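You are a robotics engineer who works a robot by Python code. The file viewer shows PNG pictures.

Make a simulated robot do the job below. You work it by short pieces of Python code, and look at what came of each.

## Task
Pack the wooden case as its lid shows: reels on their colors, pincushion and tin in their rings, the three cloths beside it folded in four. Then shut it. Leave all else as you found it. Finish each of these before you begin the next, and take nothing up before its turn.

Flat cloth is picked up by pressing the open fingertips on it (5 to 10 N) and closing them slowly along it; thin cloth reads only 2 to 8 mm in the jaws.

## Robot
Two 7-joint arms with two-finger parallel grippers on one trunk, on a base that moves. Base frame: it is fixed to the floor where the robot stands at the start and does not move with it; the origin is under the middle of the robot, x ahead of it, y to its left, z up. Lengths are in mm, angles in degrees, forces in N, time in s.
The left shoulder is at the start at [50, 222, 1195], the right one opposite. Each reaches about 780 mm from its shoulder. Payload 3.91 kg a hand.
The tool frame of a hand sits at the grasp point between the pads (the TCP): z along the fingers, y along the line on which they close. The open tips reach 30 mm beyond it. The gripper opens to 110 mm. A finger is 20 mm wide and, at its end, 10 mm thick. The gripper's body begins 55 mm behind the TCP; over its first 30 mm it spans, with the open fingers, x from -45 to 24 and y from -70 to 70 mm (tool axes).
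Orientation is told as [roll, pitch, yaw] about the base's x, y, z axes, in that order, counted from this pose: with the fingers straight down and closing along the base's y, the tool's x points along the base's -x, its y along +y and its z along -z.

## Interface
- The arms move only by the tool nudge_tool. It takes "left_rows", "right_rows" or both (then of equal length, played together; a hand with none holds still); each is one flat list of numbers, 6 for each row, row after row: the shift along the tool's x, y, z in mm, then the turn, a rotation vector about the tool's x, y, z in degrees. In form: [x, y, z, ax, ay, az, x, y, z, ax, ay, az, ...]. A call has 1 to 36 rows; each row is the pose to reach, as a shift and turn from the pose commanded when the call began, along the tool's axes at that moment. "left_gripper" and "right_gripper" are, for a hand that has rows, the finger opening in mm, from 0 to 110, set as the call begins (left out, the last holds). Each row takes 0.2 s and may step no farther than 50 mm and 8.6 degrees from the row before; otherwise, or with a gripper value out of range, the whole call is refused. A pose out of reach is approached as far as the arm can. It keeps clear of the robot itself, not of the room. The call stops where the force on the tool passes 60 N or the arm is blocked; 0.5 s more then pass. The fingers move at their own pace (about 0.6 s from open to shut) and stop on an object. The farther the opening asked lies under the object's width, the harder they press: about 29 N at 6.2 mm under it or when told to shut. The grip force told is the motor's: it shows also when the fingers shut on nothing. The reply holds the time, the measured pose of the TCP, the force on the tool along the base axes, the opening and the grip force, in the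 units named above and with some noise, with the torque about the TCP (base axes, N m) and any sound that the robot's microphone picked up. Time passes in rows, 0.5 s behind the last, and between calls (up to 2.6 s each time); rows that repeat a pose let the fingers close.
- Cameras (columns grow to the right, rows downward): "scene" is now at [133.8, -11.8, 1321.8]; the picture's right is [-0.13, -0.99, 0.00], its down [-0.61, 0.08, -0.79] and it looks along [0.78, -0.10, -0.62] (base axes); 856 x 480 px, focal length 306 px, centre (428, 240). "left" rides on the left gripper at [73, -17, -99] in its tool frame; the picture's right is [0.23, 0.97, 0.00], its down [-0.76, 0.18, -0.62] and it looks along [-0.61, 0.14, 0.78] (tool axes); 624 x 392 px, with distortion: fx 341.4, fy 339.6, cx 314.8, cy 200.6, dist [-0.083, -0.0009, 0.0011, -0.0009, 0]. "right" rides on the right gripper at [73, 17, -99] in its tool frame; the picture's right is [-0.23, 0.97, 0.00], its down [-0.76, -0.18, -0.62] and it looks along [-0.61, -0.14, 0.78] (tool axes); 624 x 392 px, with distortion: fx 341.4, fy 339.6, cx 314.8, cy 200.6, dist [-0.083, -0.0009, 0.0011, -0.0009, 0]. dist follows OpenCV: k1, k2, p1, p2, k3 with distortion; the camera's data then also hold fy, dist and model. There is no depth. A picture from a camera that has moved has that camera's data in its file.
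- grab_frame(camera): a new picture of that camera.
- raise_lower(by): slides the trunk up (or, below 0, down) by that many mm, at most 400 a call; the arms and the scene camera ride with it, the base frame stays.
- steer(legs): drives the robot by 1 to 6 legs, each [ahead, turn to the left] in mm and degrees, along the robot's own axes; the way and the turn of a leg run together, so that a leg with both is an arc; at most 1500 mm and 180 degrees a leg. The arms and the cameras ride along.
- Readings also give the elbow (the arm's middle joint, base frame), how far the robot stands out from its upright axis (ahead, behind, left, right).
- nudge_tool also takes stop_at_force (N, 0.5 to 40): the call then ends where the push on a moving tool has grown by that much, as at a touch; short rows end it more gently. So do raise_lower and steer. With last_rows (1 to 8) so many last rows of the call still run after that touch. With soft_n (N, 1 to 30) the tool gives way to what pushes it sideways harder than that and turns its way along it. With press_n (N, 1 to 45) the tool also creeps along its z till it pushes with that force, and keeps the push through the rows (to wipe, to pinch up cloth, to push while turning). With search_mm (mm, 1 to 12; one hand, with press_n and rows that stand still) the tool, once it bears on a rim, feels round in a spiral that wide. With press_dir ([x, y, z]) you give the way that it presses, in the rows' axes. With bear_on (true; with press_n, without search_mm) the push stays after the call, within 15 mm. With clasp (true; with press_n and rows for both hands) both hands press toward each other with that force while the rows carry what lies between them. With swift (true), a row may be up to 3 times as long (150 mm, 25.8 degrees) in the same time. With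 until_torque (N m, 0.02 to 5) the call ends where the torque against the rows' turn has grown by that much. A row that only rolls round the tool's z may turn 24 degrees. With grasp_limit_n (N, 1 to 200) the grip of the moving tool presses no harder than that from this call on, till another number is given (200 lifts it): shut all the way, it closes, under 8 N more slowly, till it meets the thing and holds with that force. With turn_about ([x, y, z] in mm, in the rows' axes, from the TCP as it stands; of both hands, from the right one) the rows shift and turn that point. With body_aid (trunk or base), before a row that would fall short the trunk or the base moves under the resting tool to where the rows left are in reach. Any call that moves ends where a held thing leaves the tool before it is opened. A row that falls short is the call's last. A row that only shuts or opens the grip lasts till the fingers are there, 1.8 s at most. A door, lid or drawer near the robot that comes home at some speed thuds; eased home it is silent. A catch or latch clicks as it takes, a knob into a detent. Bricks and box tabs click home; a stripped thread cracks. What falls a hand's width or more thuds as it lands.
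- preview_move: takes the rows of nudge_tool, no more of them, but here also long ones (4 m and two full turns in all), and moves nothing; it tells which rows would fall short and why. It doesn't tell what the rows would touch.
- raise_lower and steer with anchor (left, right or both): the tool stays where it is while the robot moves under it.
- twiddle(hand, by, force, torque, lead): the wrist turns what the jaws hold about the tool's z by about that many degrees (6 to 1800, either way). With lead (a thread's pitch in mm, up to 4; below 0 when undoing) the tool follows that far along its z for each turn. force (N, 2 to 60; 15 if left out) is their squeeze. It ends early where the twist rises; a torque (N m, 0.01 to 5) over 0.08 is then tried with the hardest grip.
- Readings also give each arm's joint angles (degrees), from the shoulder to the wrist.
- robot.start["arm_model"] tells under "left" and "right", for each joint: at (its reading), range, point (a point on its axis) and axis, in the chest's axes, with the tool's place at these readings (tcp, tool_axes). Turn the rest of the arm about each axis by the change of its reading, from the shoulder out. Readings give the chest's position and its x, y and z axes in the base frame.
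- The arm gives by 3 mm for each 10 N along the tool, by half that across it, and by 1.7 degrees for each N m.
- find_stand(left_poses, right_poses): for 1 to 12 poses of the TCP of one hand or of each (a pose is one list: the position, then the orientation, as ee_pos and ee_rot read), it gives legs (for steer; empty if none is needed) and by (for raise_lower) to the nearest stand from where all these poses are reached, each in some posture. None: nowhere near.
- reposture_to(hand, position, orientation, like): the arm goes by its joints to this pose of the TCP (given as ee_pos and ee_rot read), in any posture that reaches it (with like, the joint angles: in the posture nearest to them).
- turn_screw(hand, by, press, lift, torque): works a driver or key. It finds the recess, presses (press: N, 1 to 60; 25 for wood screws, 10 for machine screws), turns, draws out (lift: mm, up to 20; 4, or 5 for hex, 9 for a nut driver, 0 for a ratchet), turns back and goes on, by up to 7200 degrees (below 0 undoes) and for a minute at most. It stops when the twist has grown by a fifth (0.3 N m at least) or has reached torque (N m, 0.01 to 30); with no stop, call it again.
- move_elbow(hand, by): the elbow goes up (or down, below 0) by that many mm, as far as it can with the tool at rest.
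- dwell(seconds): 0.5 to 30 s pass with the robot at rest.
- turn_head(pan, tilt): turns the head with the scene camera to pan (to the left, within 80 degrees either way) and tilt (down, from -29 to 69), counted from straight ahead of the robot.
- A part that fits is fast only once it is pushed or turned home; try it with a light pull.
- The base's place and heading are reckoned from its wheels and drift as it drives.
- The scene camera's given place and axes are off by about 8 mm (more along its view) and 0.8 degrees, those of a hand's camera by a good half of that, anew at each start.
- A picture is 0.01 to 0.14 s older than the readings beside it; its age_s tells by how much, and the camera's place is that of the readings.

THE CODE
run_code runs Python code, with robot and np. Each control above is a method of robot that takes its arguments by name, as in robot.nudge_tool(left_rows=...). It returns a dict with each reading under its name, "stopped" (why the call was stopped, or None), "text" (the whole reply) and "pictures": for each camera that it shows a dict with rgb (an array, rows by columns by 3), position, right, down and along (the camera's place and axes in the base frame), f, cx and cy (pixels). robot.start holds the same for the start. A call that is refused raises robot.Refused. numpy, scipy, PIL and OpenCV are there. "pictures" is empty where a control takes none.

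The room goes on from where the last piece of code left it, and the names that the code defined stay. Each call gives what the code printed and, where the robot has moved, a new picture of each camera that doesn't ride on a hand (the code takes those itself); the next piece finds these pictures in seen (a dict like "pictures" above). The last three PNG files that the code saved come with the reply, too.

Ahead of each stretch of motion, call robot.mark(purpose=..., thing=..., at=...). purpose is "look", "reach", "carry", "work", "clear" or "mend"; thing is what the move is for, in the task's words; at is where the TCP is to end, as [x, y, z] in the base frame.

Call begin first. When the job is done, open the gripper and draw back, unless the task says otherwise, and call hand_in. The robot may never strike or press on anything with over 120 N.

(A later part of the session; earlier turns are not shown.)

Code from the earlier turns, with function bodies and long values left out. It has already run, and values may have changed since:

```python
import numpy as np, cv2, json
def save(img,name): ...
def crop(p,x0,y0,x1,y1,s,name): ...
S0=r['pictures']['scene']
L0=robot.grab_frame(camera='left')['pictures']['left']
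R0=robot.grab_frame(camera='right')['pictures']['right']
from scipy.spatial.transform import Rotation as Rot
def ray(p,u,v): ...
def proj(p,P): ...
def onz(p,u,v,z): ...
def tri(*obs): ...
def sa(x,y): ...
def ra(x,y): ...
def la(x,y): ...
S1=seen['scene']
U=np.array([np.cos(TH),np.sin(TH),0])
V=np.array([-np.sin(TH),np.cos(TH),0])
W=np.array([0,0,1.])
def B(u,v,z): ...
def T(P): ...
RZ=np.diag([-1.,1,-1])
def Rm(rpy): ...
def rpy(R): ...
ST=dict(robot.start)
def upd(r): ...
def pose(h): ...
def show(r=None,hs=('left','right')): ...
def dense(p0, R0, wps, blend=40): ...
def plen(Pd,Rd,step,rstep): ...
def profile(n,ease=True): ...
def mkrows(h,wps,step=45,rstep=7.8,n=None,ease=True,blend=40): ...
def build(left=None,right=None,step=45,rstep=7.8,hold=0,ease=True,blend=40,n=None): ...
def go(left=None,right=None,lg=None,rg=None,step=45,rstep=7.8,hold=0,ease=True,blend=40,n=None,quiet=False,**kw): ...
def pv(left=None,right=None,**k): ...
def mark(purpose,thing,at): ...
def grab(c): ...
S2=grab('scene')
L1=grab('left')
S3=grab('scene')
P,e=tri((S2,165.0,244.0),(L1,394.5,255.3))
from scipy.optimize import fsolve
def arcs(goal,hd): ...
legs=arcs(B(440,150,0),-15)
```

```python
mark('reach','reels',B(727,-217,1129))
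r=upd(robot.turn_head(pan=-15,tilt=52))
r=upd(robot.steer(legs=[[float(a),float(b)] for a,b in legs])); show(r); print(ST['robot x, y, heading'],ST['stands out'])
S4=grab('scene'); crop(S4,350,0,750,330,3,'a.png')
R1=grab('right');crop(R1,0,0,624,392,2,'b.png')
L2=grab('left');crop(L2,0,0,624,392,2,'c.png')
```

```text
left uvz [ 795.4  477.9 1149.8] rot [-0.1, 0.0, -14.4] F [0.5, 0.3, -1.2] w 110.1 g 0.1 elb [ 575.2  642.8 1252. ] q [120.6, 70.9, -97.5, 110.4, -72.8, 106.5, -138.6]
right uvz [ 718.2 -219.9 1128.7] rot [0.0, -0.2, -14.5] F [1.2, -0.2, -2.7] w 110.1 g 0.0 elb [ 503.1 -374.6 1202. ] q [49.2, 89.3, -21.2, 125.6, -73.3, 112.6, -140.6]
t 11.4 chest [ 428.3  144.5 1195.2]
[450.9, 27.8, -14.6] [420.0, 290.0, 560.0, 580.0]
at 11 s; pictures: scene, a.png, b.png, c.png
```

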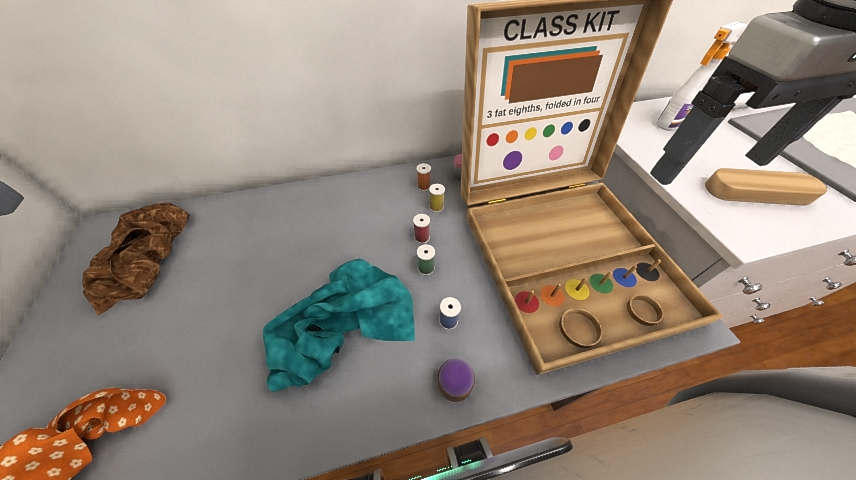

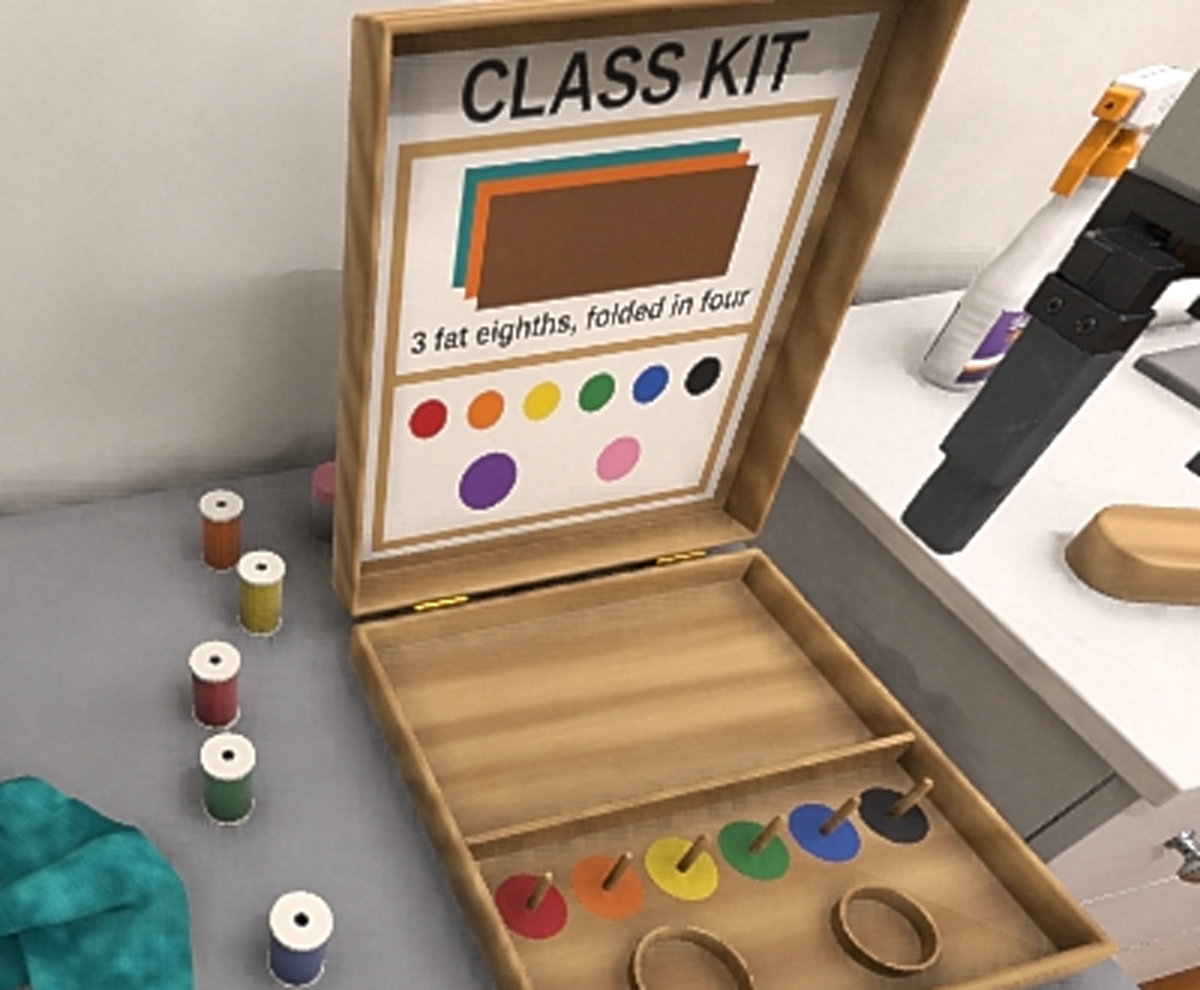

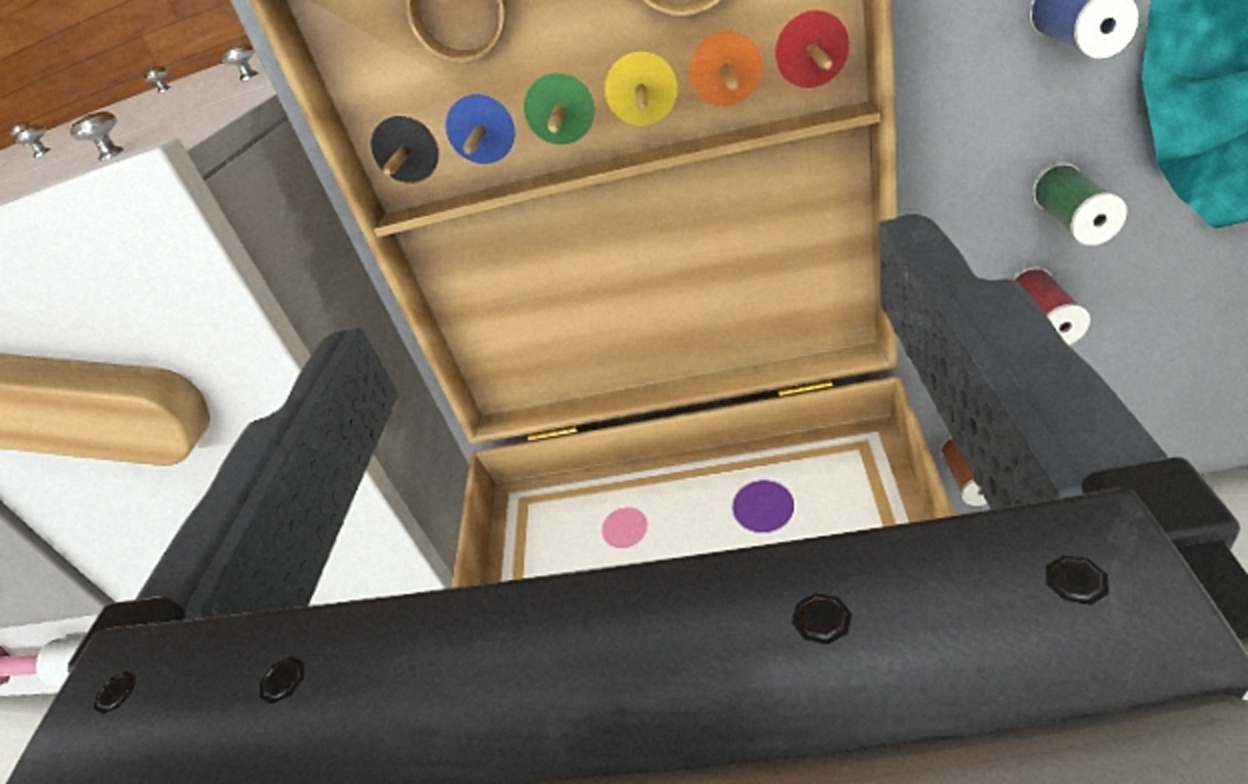

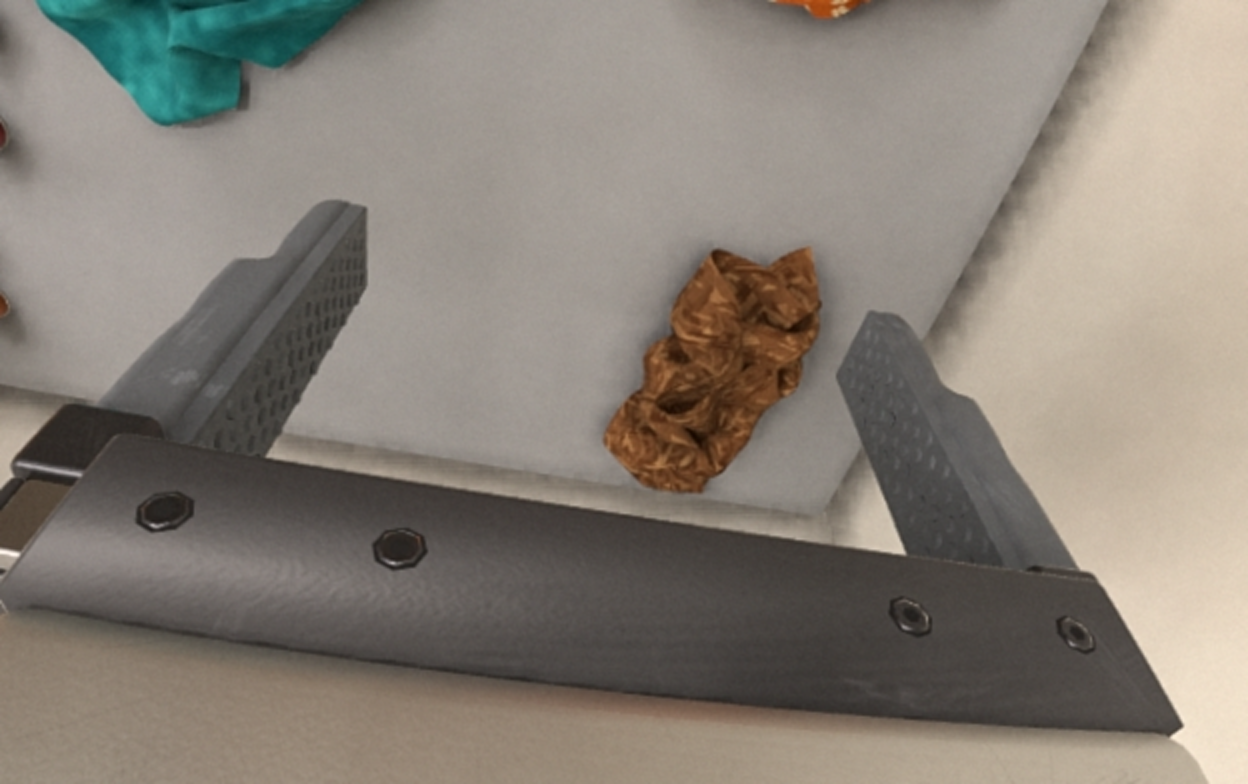

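```python
def c3(p,x0,y0,s): return lambda x,y:(p,x0+(x+.5)/s-.5,y0+(y+.5)/s-.5)
s4=c3(S4,350,0,3); r1=c3(R1,0,0,2); s2=c3(S2,380,110,6); l2=c3(L2,0,0,2)
def tt(n,*o):
    P,e=tri(*o); print(n,T(P),e); return P
tt('blue top',s4(301,919),r1(1107,25)); tt('  +s2',s4(301,919),r1(1107,25),s2(469,621))
tt('green top',s4(228,755),r1(1100,220));tt('  +s2',s4(228,755),r1(1100,220),s2(462,470))
tt('red top',s4(215,661),r1(1065,326));tt('  +s2',s4(215,661),r1(1065,326),s2(496,387))
tt('yel top',s4(261,567),s2(607,319));tt('org top',s4(221,504),s2(590,251))
for n,a,b in [('red',(531,905),(812,48)),('org',(608,887),(726,68)),('yel',(682,868),(641,88)),('grn',(754,850),(559,108)),('blu',(825,832),(480,129)),('blk',(894,815),(405,149))]:
    tt('disc '+n,s4(*a),r1(*b))
for n,a,b in [('red',(547,876),(826,63)),('org',(626,857),(732,84)),('yel',(702,838),(642,104)),('grn',(777,820),(553,126)),('blu',(853,802),(469,148)),('blk',(927,783),(389,169))]:
    tt('peg '+n,s4(*a),r1(*b))
tt('hingeL',s4(441,603),r1(806,388));tt('hingeR',s4(681,558),r1(553,434))
tt('purple',s4(488,481),r1(763,506));tt('pink',s4(618,458),r1(625,527))
tt('divL',s4(466,841),r1(878,118));tt('divR',s4(914,737),r1(377,232))
tt('lid top L front',s4(383,21),(S2,517,46)); 
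print('lid TL back on v=-75'); o,d=ray(*s4(354,14)); t=(-75-o@V)/(d@V); print(T(o+t*d))
o,d=ray(*s4(383,21)); t=(-75-o@V)/(d@V); print(T(o+t*d))
o,d=ray(*s4(335,575)); t=(-75-o@V)/(d@V); print(T(o+t*d))
o,d=ray(*s4(356,612)); t=(-75-o@V)/(d@V); print(T(o+t*d))
print('back edge',T(onz(*s4(0,518),778)),T(onz(*s4(310,467),778)),T(onz(*l2(828,515),778)),T(onz(*l2(300,435),778)))
print('tin left', T(onz(*s4(311,520),778)),T(onz(*s4(312,485),810)))
crop(S4,430,130,490,200,14,'a.png')
```

```text
blue top [752.1  34.1 842.2] [1.5, 1.5]
  +s2 [751.6  33.7 846.2] [1.4, 2.9, 2.1]
green top [868.   46.  844.4] [0.3, 0.3]
  +s2 [866.9  45.3 847.4] [1.2, 1.3, 1.5]
red top [945.6  35.4 844.2] [0.2, 0.2]
  +s2 [943.6  34.4 847.9] [1.9, 1.1, 2.0]
yel top [1021.7  -18.7  849. ] [1.6, 1.6]
org top [1096.4   -7.9  850.2] [2.1, 2.1]
disc red [ 749.3 -114.8  789.6] [1.9, 1.9]
disc org [ 749.9 -167.   788.3] [1.2, 1.2]
disc yel [ 750.9 -219.7  786.6] [1.2, 1.2]
disc grn [ 751.6 -272.3  785.2] [1.2, 1.2]
disc blu [ 752.4 -325.3  784.7] [0.9, 0.9]
disc blk [ 752.6 -377.6  784.6] [0.6, 0.6]
peg red [ 750.  -115.1  825.4] [1.5, 1.5]
peg org [ 751.4 -167.7  822.1] [1.4, 1.4]
peg yel [ 752.1 -219.7  820.4] [1.7, 1.7]
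peg grn [ 753.5 -273.7  817.3] [1.5, 1.5]
peg blu [ 753.4 -326.4  818.4] [0.8, 0.8]
peg blk [ 752.9 -377.7  821.5] [0.6, 0.6]
hingeL [ 977.8 -142.6  823.1] [0.2, 0.2]
hingeR [ 981.  -342.3  820.4] [1.2, 1.2]
purple [1032.3 -190.   883.6] [0.9, 0.9]
pink [1033.5 -295.2  882.9] [0.5, 0.5]
divL [790.  -83.9 813.7] [0.9, 0.9]
divR [ 793.7 -409.9  807.7] [0.3, 0.3]
lid top L front [1035.3  -73.  1163.7] [0.0, 0.0]
lid TL back on v=-75
[1079.9  -75.  1155.2]
[1040.3  -75.  1162.3]
[1021.1  -75.   827.3]
[975.3 -75.  833. ]
back edge [1212.3  164.4  778. ] [1213.5 -119.   778. ] [1185.6  783.   778. ] [1199.4  258.6  778. ]
tin left [1141.8  -97.5  778. ] [1148.6  -98.3  810. ]
at 11 s; pictures: a.png
```

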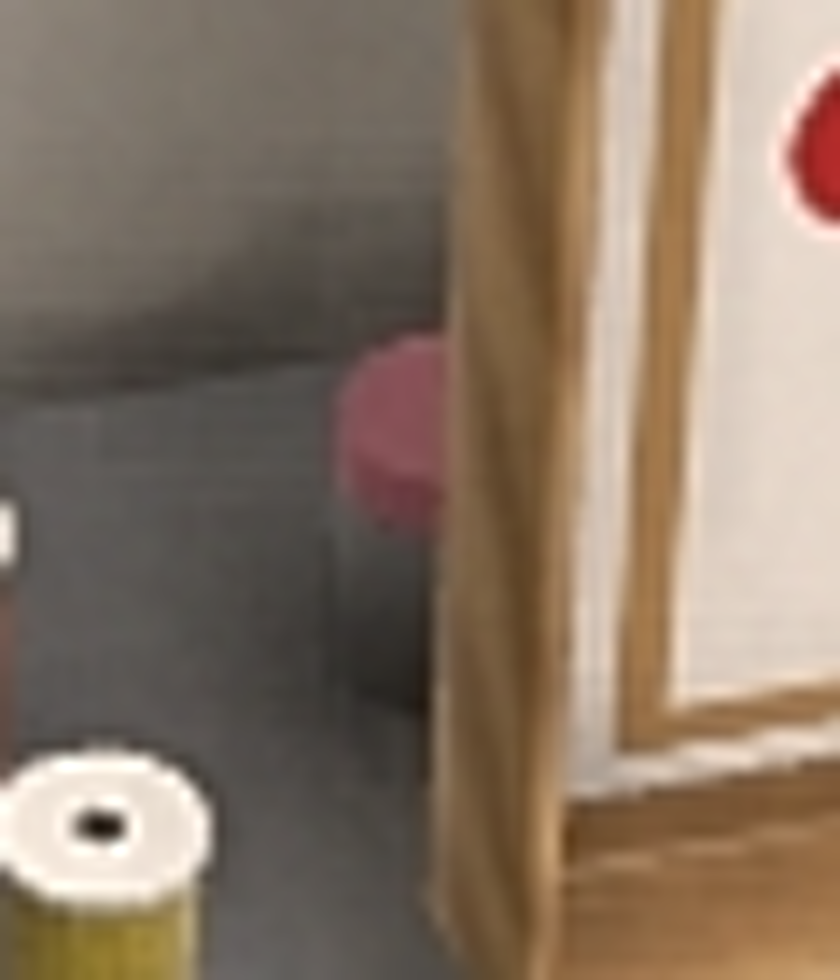

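```python
AM=robot.start['arm_model']
def fk(h,q,full=False):
    m=AM[h]; R=np.eye(3); t=np.zeros(3); pts=[]; axs=[]
    for i in range(7):
        a=np.array(m['axis'][i]);p=np.array(m['point'][i])
        pts.append(R@p+t); axs.append(R@a)
        Ri=Rot.from_rotvec(a*np.radians(q[i]-m['at'][i])).as_matrix()
        t=t+R@(p-Ri@p); R=R@Ri
    P=R@np.array(m['tcp'])+t; Rt=R@np.array(m['tool_axes']).T
    return (P,Rt,np.array(pts),np.array(axs)) if full else (P,Rt)
def chest():
    return np.array(ST['chest position']),np.array(ST['chest axes']).T
for h in('left','right'):
    P,Rt,pts,ax=fk(h,ST[h+'_joint angles'],True); c,Rc=chest()
    print(h,Rc@P+c,ST[h+'_ee_pos'],Rc@pts[3]+c,ST[h+'_elbow'],np.linalg.norm(pts[3]-pts[1]),np.linalg.norm(pts[5]-pts[3]),np.linalg.norm(P-pts[5]))
print(ST['chest axes'])
def overlay(p,segs,x0,y0,x1,y1,s,name,col=(255,0,0)):
    im=cv2.resize(p['rgb'][y0:y1,x0:x1],None,fx=s,fy=s,interpolation=cv2.INTER_CUBIC).copy()
    for sg in segs:
        q=(proj(p,sg)-[x0,y0]+.5)*s-.5
        if len(q)==1: cv2.drawMarker(im,tuple(int(round(k)) for k in q[0]),col,cv2.MARKER_CROSS,12,1)
        else: cv2.polylines(im,[np.round(q*8).astype(np.int32)],False,col,1,cv2.LINE_AA,3)
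    save(im,name)
def fingers(h,w=None,P=None,R=None):
    if P is None: P,R=pose(h)
    w=ST[h+'_width'] if w is None else w; out=[]
    for s in(1,-1):
        y=s*w/2
        out.append([P+R@np.array(k) for k in[(10,y,-30),(10,y,30),(-10,y,30),(-10,y,-30)]])
        out.append([P+R@np.array(k) for k in[(10,y,30),(10,y+s*10,30),(10,y+s*10,0)]])
    return out
R1['tcp']=pose('right')
overlay(R1,fingers('right'),100,80,560,320,3,'a.png')
overlay(L2,fingers('left'),60,80,520,320,3,'b.png')
```

```text
left [ 891.7  255.6 1149.4] [892.0, 255.7, 1149.8] [ 722.   471.9 1252. ] [722.0, 472.0, 1252.0] 298.2720350736416 288.69978931095824 190.00013980720436
right [ 636.6 -398.6 1128.7] [636.8, -398.3, 1128.7] [ 389.2 -492.1 1202.1] [389.0, -492.0, 1202.0] 298.29453643457606 288.721908721523 190.0009473674371
[[0.9682, -0.2503, -0.0002], [0.2503, 0.9682, 0.0001], [0.0002, -0.0001, 1.0]]
at 11 s; pictures: a.png, b.png
```

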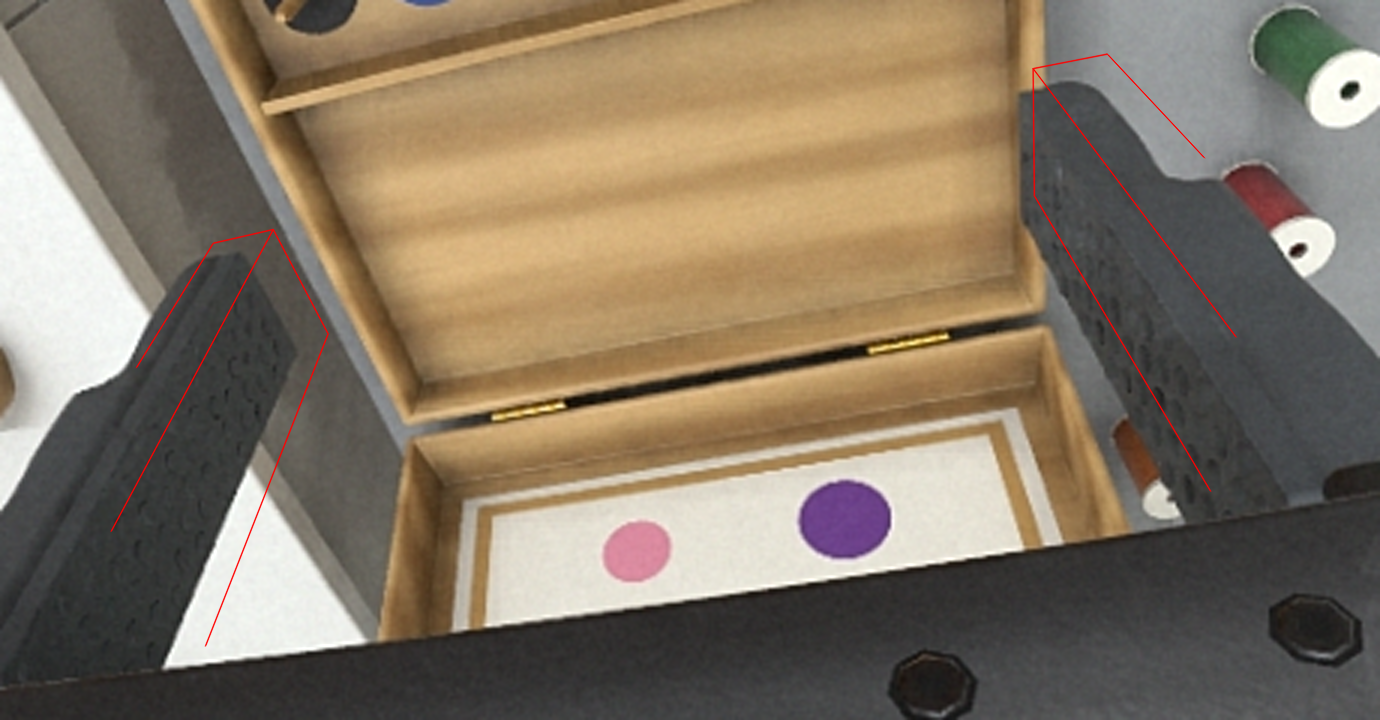

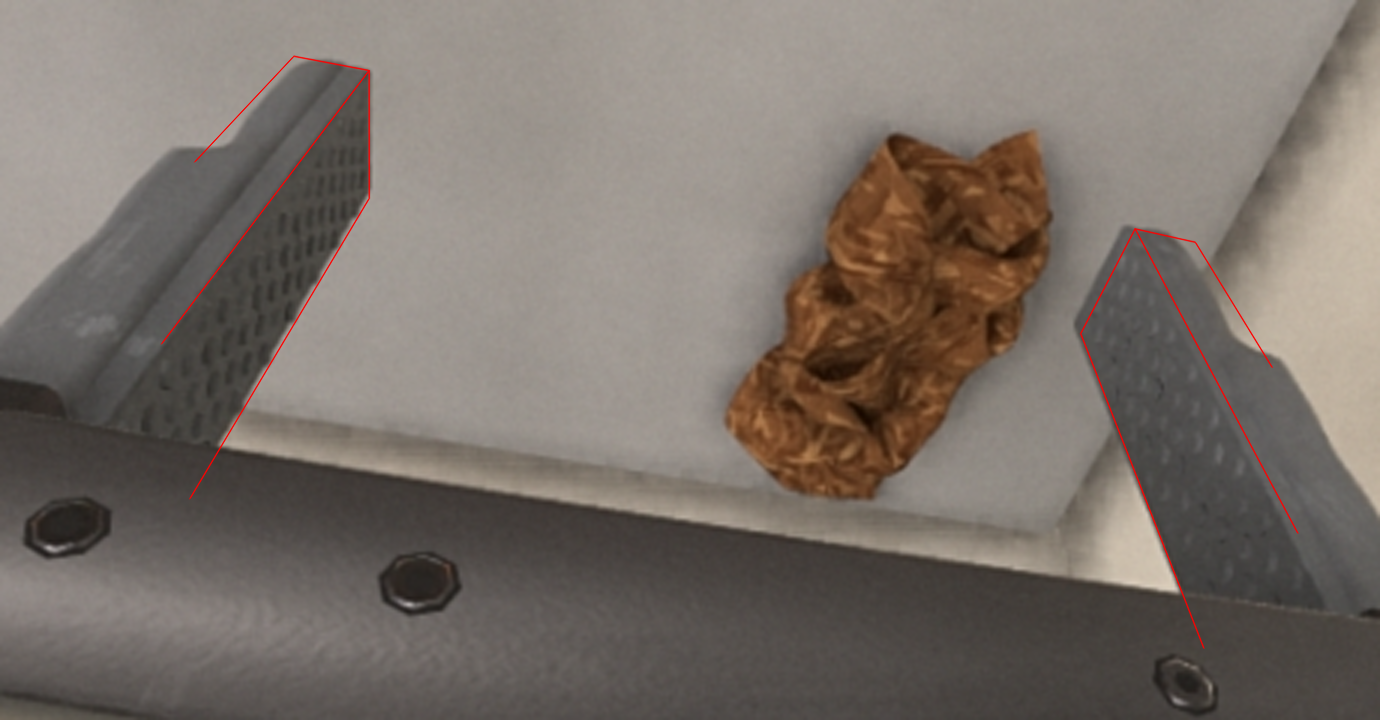

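```python
def G(yaw=0,tilt=0,roll=0):
    # table-frame orientation: tilt>0 leans the fingers away from the camera side (ahead at yaw 0); yaw about vertical
    return Rot.from_euler('z',yaw-15,degrees=True).as_matrix()@Rot.from_euler('y',-tilt,degrees=True).as_matrix()@Rot.from_euler('x',roll,degrees=True).as_matrix()@RZ
def grabh(h):
    p=grab(h); p['tcp']=pose(h); p['w']=ST[h+'_width']; p['cam']=h; return p
tgt=B(752,34,925)
mark('reach','blue reel',B(752,34,848))
r=go(right=[(tgt,G())],rg=60)
R2=grabh('right');crop(R2,0,0,624,392,2,'a.png')
```

```text
right uvz [752.1  34.8 924.9] rot [-0.2, 0.1, -15.1] F [0.7, -1.6, -0.3] w 60.2 g 0.0 elb [ 695.  -244.5 1075. ] q [59.2, 38.3, -74.8, 125.1, -112.2, 99.8, -97.6]
  > right joints allow a turn about the tool's z of: [270.0, -80.0]
t 13.6 chest [ 428.6  144.8 1195.9]
at 14 s; pictures: scene, a.png
```

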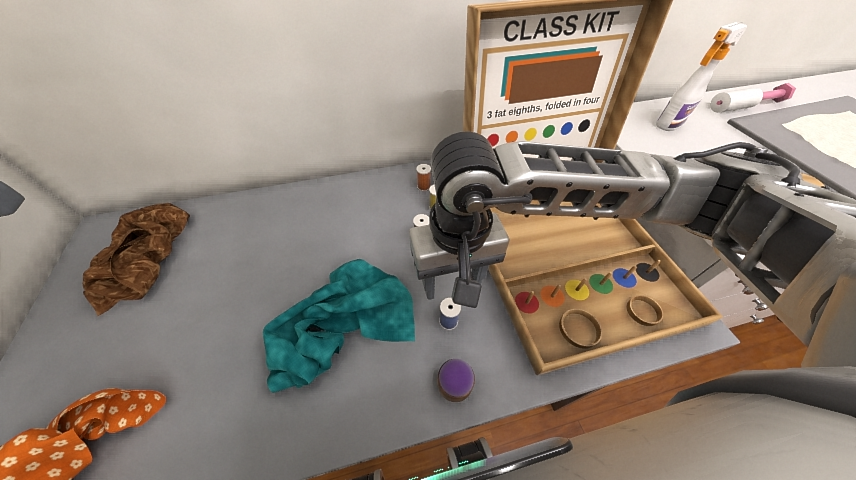

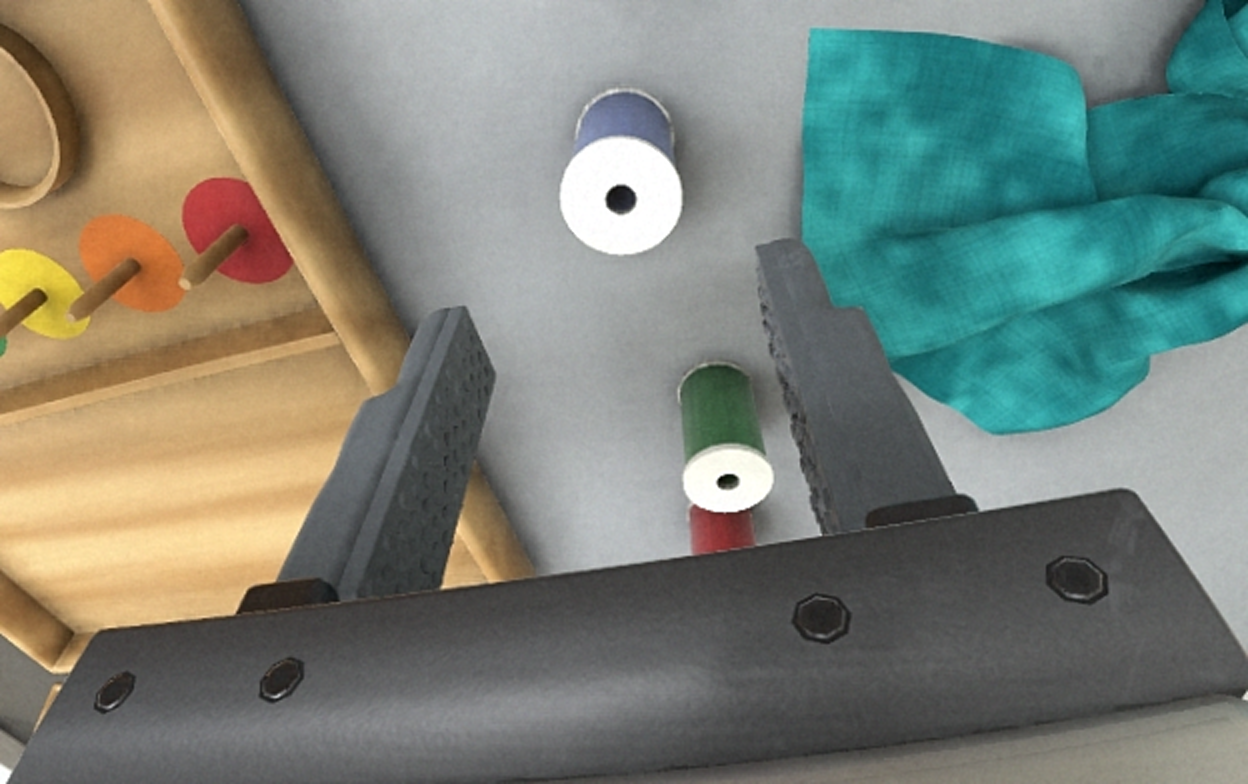

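```python
def tiles(items,name,half=16,s=10,cols=4):
    ims=[]
    for p,u,v in items:
        im=cv2.copyMakeBorder(p['rgb'],half+2,half+2,half+2,half+2,cv2.BORDER_CONSTANT)
        x,y=int(round(u)),int(round(v))
        c=cv2.resize(im[y+2:y+2+2*half+1,x+2:x+2+2*half+1],None,fx=s,fy=s,interpolation=cv2.INTER_CUBIC).copy()
        cx=(u-x+half+.5)*s-.5; cy=(v-y+half+.5)*s-.5
        cv2.drawMarker(c,(int(round(cx)),int(round(cy))),(255,0,255),cv2.MARKER_CROSS,14,1)
        cv2.putText(c,'%.1f,%.1f'%(u,v),(4,14),0,.45,(0,255,255),1); c[-1]=255;c[:,-1]=255
        ims.append(c)
    while len(ims)%cols: ims.append(np.zeros_like(ims[0]))
    save(np.vstack([np.hstack(ims[i:i+cols]) for i in range(0,len(ims),cols)]),name)
it=[(R1,179.5,164),(R1,198,195),(R1,439.5,110.5),(R1,440,152),(R2,233,153),(R2,247.5,186.5),(R2,377,122),(R2,379,157),(R2,92.5,141.5),(R2,35.5,158.5),(R2,310,99),(R2,363.5,240.3)]
tiles(it,'a.png')
```

```text
at 14 s; pictures: a.png
```

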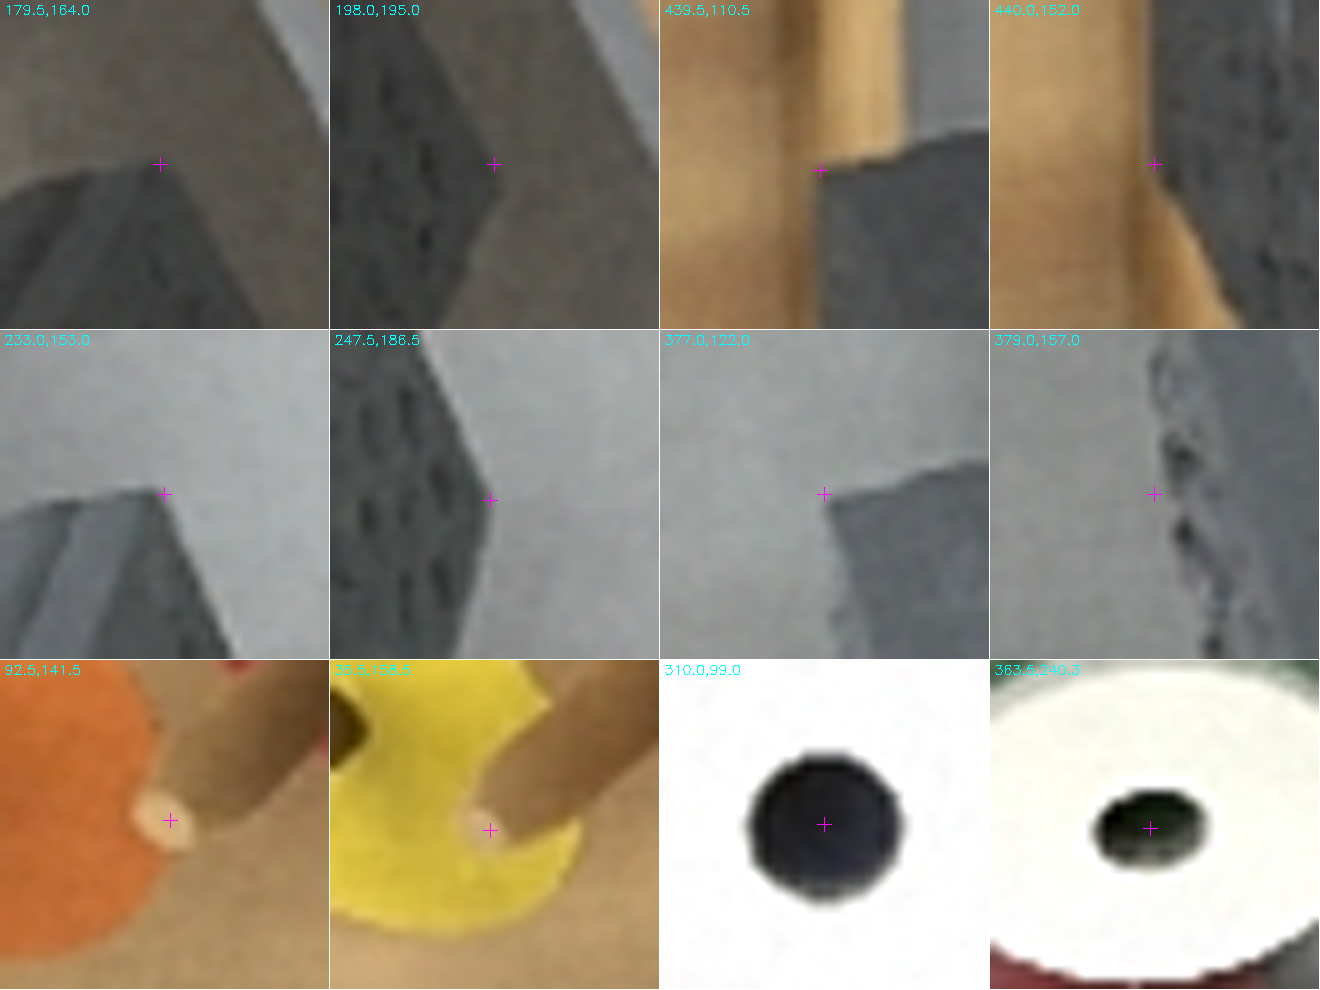

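```python
from scipy.optimize import least_squares
from scipy import ndimage as ndi
CAL={'scene':np.zeros(6),'left':np.zeros(6),'right':np.zeros(6)}
def corr(p,c=None,drift=None):
    c=CAL[p['cam']] if c is None else c
    M=np.stack([p['right'],p['down'],p['along']],1); Uu,_,Vt=np.linalg.svd(M); M=Uu@Vt
    pos=np.array(p['position'],float)+M@c[:3]; M=M@Rot.from_rotvec(np.radians(c[3:])).as_matrix()
    if drift is not None:
        D=Rot.from_euler('z',drift[2],degrees=True).as_matrix(); pos=D@pos+[drift[0],drift[1],0]; M=D@M
    q=dict(p); q.update(position=pos,right=M[:,0],down=M[:,1],along=M[:,2]); return q
for p in(S0,S1,S2,S3,S4): p['cam']='scene'
for p in(R0,R1,R2): p['cam']='right'
for p in(L0,L1,L2): p['cam']='left'
def rect(p,u0,u1,v0,v1,z,res):
    # top view: rows = -u (far at top), cols = -v (left at left)
    us=np.arange(u1,u0,-res); vs=np.arange(v1,v0,-res)
    uu,vv=np.meshgrid(us,vs,indexing='ij'); P=uu[...,None]*U+vv[...,None]*V+z*W
    q=proj(p,P.reshape(-1,3)).reshape(*uu.shape,2).astype(np.float32)
    D=(P-p['position']); dep=D@p['along']; bad=(dep<=1)|(np.hypot(D@p['right'],D@p['down'])>1.9*dep); q[bad]=-10
    return cv2.remap(p['rgb'],q[...,0],q[...,1],cv2.INTER_CUBIC),us,vs
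def circ(p,c,r,search=5,res=.25,tol=3):
    # fit a horizontal circle near c (uvz) by its edges; returns centre uvz, radius, quality
    im,us,vs=rect(p,c[0]-r-search-8,c[0]+r+search+8,c[1]-r-search-8,c[1]+r+search+8,c[2],res)
    lab=cv2.cvtColor(im,cv2.COLOR_RGB2LAB).astype(np.float32); lab=cv2.GaussianBlur(lab,(0,0),2)
    cen=np.array(c[:2],float); rr=r
    for w in(search,2.5,1.5):
        pts=[]
        for a in np.linspace(0,2*np.pi,90,endpoint=False):
            d=np.array([np.cos(a),np.sin(a)]); ts=np.arange(rr-w-1,rr+w+1,.125); Q=cen+ts[:,None]*d
            pr=np.stack([ndi.map_coordinates(lab[...,k],[(us[0]-Q[:,0])/res,(vs[0]-Q[:,1])/res],order=1) for k in range(3)],1)
            g=np.linalg.norm(pr[8:]-pr[:-8],axis=1); i=g.argmax()
            if g[i]>3 and 0<i<len(g)-1: pts.append(Q[i+4])
        pts=np.array(pts)
        f=lambda x:np.r_[np.linalg.norm(pts-x[:2],axis=1)-x[2],(x[2]-r)*.3]
        s=least_squares(f,[*cen,rr],loss='cauchy',f_scale=.4); cen=s.x[:2]; rr=s.x[2]
    return np.array([*cen,c[2]]),rr,float((np.abs(f(s.x)[:-1])<.6).sum()/90)
def circ_obs(p,u,v,z,r,search=4):
    c=T(onz(p,u,v,z)); c,rr,q=circ(p,c,r,search); return proj(p,B(*c))[0],rr,q
OBS=[]  # (pic,name,u,v,sigma)
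names=['red','org','yel','grn','blu','blk']
DP={n:B(751,-115-52.6*i,787) for i,n in enumerate(names)}
for pn,p,ns in[('S4',S4,names),('R1',R1,names),('R2',R2,names[:3]),('S2',S2,names),('S1',S1,names),('S3',S3,names),('R0',R0,names),('L0',L0,names[1:3])]:
    for n in ns:
        u,v=proj(p,DP[n])[0]
        if pn=='L0': u,v={'org':(70.7,151.7),'yel':(39.7,139.7)}[n]
        try:
            o,rr,q=circ_obs(p,u,v,787,21,7)
        except Exception as e: print(pn,n,e); continue
        print(pn,n,o-[u,v],round(rr,1),round(q,2),end=' | ')
        if q>.45: OBS.append((p,'d'+n,*o,.4))
    print()
for pn,p,n,(u,v) in[('R2',R2,'blu',(310,99)),('R2',R2,'grn',(363.5,240.3)),('R1',R1,'blu',r1(1107,25)[1:]),('R1',R1,'grn',r1(1100,220)[1:])]:
    o,rr,q=circ_obs(p,u,v,845,17.5,3); print(pn,n,o,(u,v),round(rr,1),q)
```

```text
S4 red [-0.1 -0.5] 21.8 0.84 | S4 org [-0.6 -0.5] 21.9 0.79 | S4 yel [-1.  -0.5] 22.1 0.9 | S4 grn [-1.5 -0.4] 21.7 0.94 | S4 blu [-1.9 -0.4] 21.7 0.93 | S4 blk [-2.3 -0.3] 21.5 0.87 | 
R1 red [-0.1 -1.8] 22.1 1.0 | R1 org [-0.2 -1.3] 22.1 0.99 | R1 yel [-0.2 -0.7] 22.2 1.0 | R1 grn [ 0.1 -0.3] 22.1 1.0 | R1 blu [0.4 0.1] 22.0 1.0 | R1 blk [0.7 0.5] 21.9 0.99 | 
R2 red [-7.4 -2.9] 22.2 0.7 | R2 org [-6.2 -2.1] 22.1 0.88 | R2 yel [-4.9 -1.6] 22.0 0.64 | 
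S2 red [-0.5 -2.7] 21.8 0.77 | S2 org [-0.2 -1.4] 23.3 0.18 | S2 yel [-1.2 -2.5] 22.1 0.79 | S2 grn [-1.7 -2.4] 21.8 0.82 | S2 blu [-2.1 -2.3] 21.6 0.84 | S2 blk [-2.5 -2.2] 21.5 0.77 | 
S1 red [ 1.6 -1.8] 21.8 0.91 | S1 org [ 1.2 -2. ] 22.2 0.68 | S1 yel [ 0.8 -1.9] 22.2 0.87 | S1 grn [ 0.5 -1.7] 21.8 0.86 | S1 blu [ 0.2 -1.7] 21.8 0.89 | S1 blk [-0.2 -1.7] 21.6 0.84 | 
S3 red [-0.2  1.3] 23.6 0.12 | S3 org [-2.6  1.3] 21.0 0.2 | S3 yel [-1.7  0.5] 19.4 0.16 | S3 grn [-0.8  2.4] 25.1 0.08 | S3 blu [-0.6 -0.1] 16.1 0.26 | S3 blk [-0.8 -0.2] 25.0 0.1 | 
R0 red [-0.   3.6] 22.1 0.89 | R0 org [0.1 0.6] 21.9 0.2 | R0 yel [0.4 3.5] 22.3 0.9 | R0 grn [0.6 3.4] 22.1 0.92 | R0 blu [1.  3.3] 21.9 0.94 | R0 blk [1.4 3.2] 21.7 0.94 | 
L0 org [0.3 0.5] 21.9 0.73 | L0 yel [0.1 0.5] 22.1 0.89 | 
R2 blu [310.1  98.9] (310, 99) 16.9 1.0
R2 grn [363.5 239.3] (363.5, 240.3) 17.7 0.6888888888888889
R1 blu [553.1  11.7] (553.25, 12.25) 17.8 0.7444444444444445
R1 grn [549.4 109.6] (549.75, 109.75) 17.3 0.7222222222222222
at 14 s; pictures: none, as the robot has not moved
```

```python
for p in(S0,S1,S2,S3,R0,L0,L1): p['stand']=0
for p in(S4,R1,R2,L2): p['stand']=1
STAND=1
L2['tcp']=pose('left'); L2['w']=110.1; R1['w']=110.1
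def add(n,p,u,v,s=.5): OBS.append((p,n,u,v,s))
add('tblu',R2,310.05,99.1,.3);add('tgrn',R2,363.5,240.3,.3)
add('tblu',*r1(1107,25));add('tgrn',*r1(1100,220));add('tred',*r1(1065,326))
for n,a,b in[('blu',(301,919),(469,621)),('grn',(228,755),(462,470)),('red',(215,661),(496,387)),('yel',(261,567),(607,319)),('org',(221,504),(590,251))]:
    add('t'+n,*s4(*a));add('t'+n,*s2(*b))
add('tblu',*la(359,433))
add('pred',R2,91.9,141.4);add('porg',R2,34.9,158.5)
for n,a,b in [('red',(547,876),(826,63)),('org',(626,857),(732,84)),('yel',(702,838),(642,104)),('grn',(777,820),(553,126)),('blu',(853,802),(469,148)),('blk',(927,783),(389,169))]:
    add('p'+n,*s4(*a),1);add('p'+n,*r1(*b),1)
for n,a,b in[('hL',(441,603),(806,388)),('hR',(681,558),(553,434)),('purple',(488,481),(763,506)),('pink',(618,458),(625,527))]:
    add(n,*s4(*a),.6);add(n,*r1(*b),.6)
FOBS=[(R1,(10,-1),179.8,163.6),(R1,(-10,-1),199.2,197),(R1,(10,1),439.2,110.7),(R1,(-10,1),439.8,153),(R2,(10,-1),232.7,152.3),(R2,(-10,-1),247.8,186.5),(R2,(10,1),377,122.5)]
FOBS+=[(L2,(10,-1),*c3(L2,60,80,3)(370,68)[1:]),(L2,(-10,-1),*c3(L2,60,80,3)(370,196)[1:]),(L2,(10,1),*c3(L2,60,80,3)(1129,225)[1:]),(L2,(-10,1),*c3(L2,60,80,3)(1075,324)[1:])]
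PT={};DR={}
def BA(verbose=True):
    ns=sorted({o[1] for o in OBS if sum(k[1]==o[1] for k in OBS)>1}); obs=[o for o in OBS if o[1] in ns]
    pics=list({id(o[0]):o[0] for o in obs}.values()); pid={id(p):i for i,p in enumerate(pics)}
    stands=sorted({p['stand'] for p in pics}-{STAND}); cams=['scene','left','right']
    x0=np.concatenate([np.concatenate([CAL[c] for c in cams]),np.zeros(3*len(stands)),np.zeros(6*len(pics)),np.zeros(2)]+[tri(*[(corr(o[0]),o[2],o[3]) for o in obs if o[1]==n])[0] for n in ns])
    i1=18;i2=i1+3*len(stands);i3=i2+6*len(pics);i4=i3+2
    by={i:[o for o in obs if pid[id(o[0])]==i] for i in range(len(pics))}
    def f(x):
        cal={c:x[6*i:6*i+6] for i,c in enumerate(cams)}; dr={s:x[i1+3*i:i1+3*i+3] for i,s in enumerate(stands)}; pp=x[i2:i3].reshape(-1,6); X=dict(zip(ns,x[i4:].reshape(-1,3)))
        res=[cal['scene']/[4,4,7,.5,.5,.5],cal['left']/[2.5,2.5,3.5,.3,.3,.3],cal['right']/[2.5,2.5,3.5,.3,.3,.3],x[i1:i2]/np.tile([8,8,.5],len(stands)),(pp/[.4,.4,.4,.06,.06,.06]).ravel(),x[i3:i4]/.7]
        for i,p in enumerate(pics):
            q=corr(p,cal[p['cam']]+pp[i],dr.get(p['stand'])); o=by[i]
            res.append(((proj(q,[X[k[1]] for k in o])-np.array([k[2:4] for k in o]))/np.array([[k[4]] for k in o])).ravel())
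        for p,(a,s),u,v in FOBS:
            P,R=p['tcp']; res.append((proj(corr(p,cal[p['cam']]),P+R@[a*(1+x[i3]/10),s*p['w']/2,30+x[i3+1]])[0]-[u,v])/.7)
        ds=[X[n][2] for n in ns if n[0]=='d' and len(n)==4]; res.append((np.array(ds)-np.mean(ds))/.3)
        ds=[X[n][2] for n in ns if n[0]=='t' and len(n)==4]; res.append((np.array(ds)-np.mean(ds))/.3)
        ds=[X[n][2] for n in ns if n[0]=='p' and n[1:] in names]; res.append((np.array(ds)-np.mean(ds))/.3)
        for n in names:
            if 'p'+n in X and 'd'+n in X: res.append((X['p'+n]-X['d'+n])[:2]/.2)
        return np.concatenate(res)
    s=least_squares(f,x0,loss='soft_l1',f_scale=2,max_nfev=25); x=s.x
    for i,c in enumerate(cams): CAL[c]=x[6*i:6*i+6]
    for i,k in enumerate(stands): DR[k]=x[i1+3*i:i1+3*i+3]
    PT.update(dict(zip(ns,x[i4:].reshape(-1,3))))
    C=np.linalg.pinv(s.jac.T@s.jac); sd=np.sqrt(np.diag(C))
    if verbose:
        print('rms',np.sqrt(np.mean(s.fun**2)),'max',np.abs(s.fun).max(),'finger',x[i3:i4])
        for i,c in enumerate(cams): print(c,np.round(CAL[c],2).tolist(),np.round(sd[6*i:6*i+6],2).tolist())
        print(DR)
        for i,n in enumerate(ns): print(n,T(PT[n]),sd[i4+3*i:i4+3*i+3])
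BA()
```

```text
rms 0.4594229984903964 max 2.012820873850631 finger [-0.3 -0.2]
scene [1.33, 1.83, -5.3, -0.42, -0.26, -0.62] [1.76, 2.0, 1.68, 0.16, 0.17, 0.11]
left [-0.35, 1.3, -1.11, 0.0, 0.18, 0.25] [0.44, 0.66, 0.68, 0.18, 0.14, 0.13]
right [4.49, -3.63, 3.79, 0.04, -0.29, -0.42] [0.37, 0.54, 0.65, 0.13, 0.13, 0.09]
{0: array([-8.5, -4.3,  0.4])}
dblk [ 750.8 -375.   785.9] [1.  1.1 1.2]
dblu [ 750.  -322.9  785.9] [0.9 1.  1.2]
dgrn [ 749.2 -270.8  785.9] [0.8 0.9 1.2]
dorg [ 747.8 -166.9  785.8] [0.7 0.8 1.2]
dred [ 747.  -114.9  785.8] [0.6 0.7 1.2]
dyel [ 748.5 -218.8  785.9] [0.7 0.8 1.2]
hL [ 976.3 -140.9  818.1] [2.4 1.4 2.9]
hR [ 978.9 -339.3  819. ] [2.7 2.9 3.7]
pblk [ 750.7 -374.9  824.9] [1.  1.1 1.2]
pblu [ 750.  -322.8  824.9] [0.9 1.  1.2]
pgrn [ 749.2 -270.8  824.9] [0.9 0.9 1.2]
pink [1031.9 -292.2  879.8] [2.9 2.4 3. ]
porg [ 747.8 -166.9  825. ] [0.7 0.8 1.1]
pred [ 746.9 -115.   825.1] [0.6 0.7 1.1]
purple [1031.2 -187.5  879.1] [2.7 1.7 2.7]
pyel [ 748.5 -218.8  824.9] [0.8 0.8 1.2]
tblu [749.6  34.7 835.8] [0.6 0.5 1.4]
tgrn [867.   47.8 835.9] [1.2 0.6 1.4]
torg [1103.8   -3.9  835.8] [2.5 1.6 1.4]
tred [945.3  37.8 835.8] [1.4 0.9 1.4]
tyel [1026.8  -16.   835.8] [2.1 1.5 1.4]
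at 14 s; pictures: none, as the robot has not moved
```

```python
def still(h,g,n=1,**kw):
    r=upd(robot.nudge_tool(**{h+'_rows':[0.]*6*n,h+'_gripper':float(g)},**kw)); return r
p=T(PT['tblu'])
r=go(right=[(B(p[0],p[1],840),G())],step=35)
r=still('right',0,grasp_limit_n=25); show(r,['right'])
R3=grabh('right'); R3['stand']=STAND
q=T(PT['pblu'])
mark('carry','blue reel',B(q[0],q[1],847))
r=go(right=[(B(p[0],p[1],935),G()),(B(q[0],q[1],935),G())],blend=35)
R4=grabh('right'); R4['stand']=STAND
crop(R3,0,0,624,392,2,'a.png');crop(R4,0,0,624,392,2,'b.png')
```

```text
right uvz [749.6  33.8 839.8] rot [0.3, 0.0, -14.7] F [0.2, -0.3, 1.1] w 60.2 g 0.0 elb [ 674.6 -245.8 1045. ] q [51.3, 38.5, -82.1, 118.2, -124.1, 89.0, -102.1]
  > right joints allow a turn about the tool's z of: [300.0, -80.0]
t 14.6 chest [ 428.6  144.6 1196. ]
right uvz [749.5  33.7 839.8] rot [0.3, 0.0, -14.7] F [0.2, -0.2, 1.0] w 33.0 g 23.2 elb [ 674.6 -245.8 1045. ] q [51.3, 38.6, -82.1, 118.3, -124.1, 88.9, -102.1]
  > right joints allow a turn about the tool's z of: [300.0, -80.0]
t 15.8 chest [ 428.6  144.6 1195.9]
right uvz [ 749.  -323.   935.8] rot [-0.2, -0.2, -15.1] F [1.6, 0.6, -2.9] w 33.0 g 23.0 elb [ 477.4 -375.2 1210. ] q [50.9, 96.1, -67.6, 109.7, -92.2, 72.9, -164.7]
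  > right joints allow a turn about the tool's z of: [330.0, 0.0]
t 18.6 chest [ 428.6  144.6 1195.9]
at 19 s; pictures: scene, a.png, b.png
```

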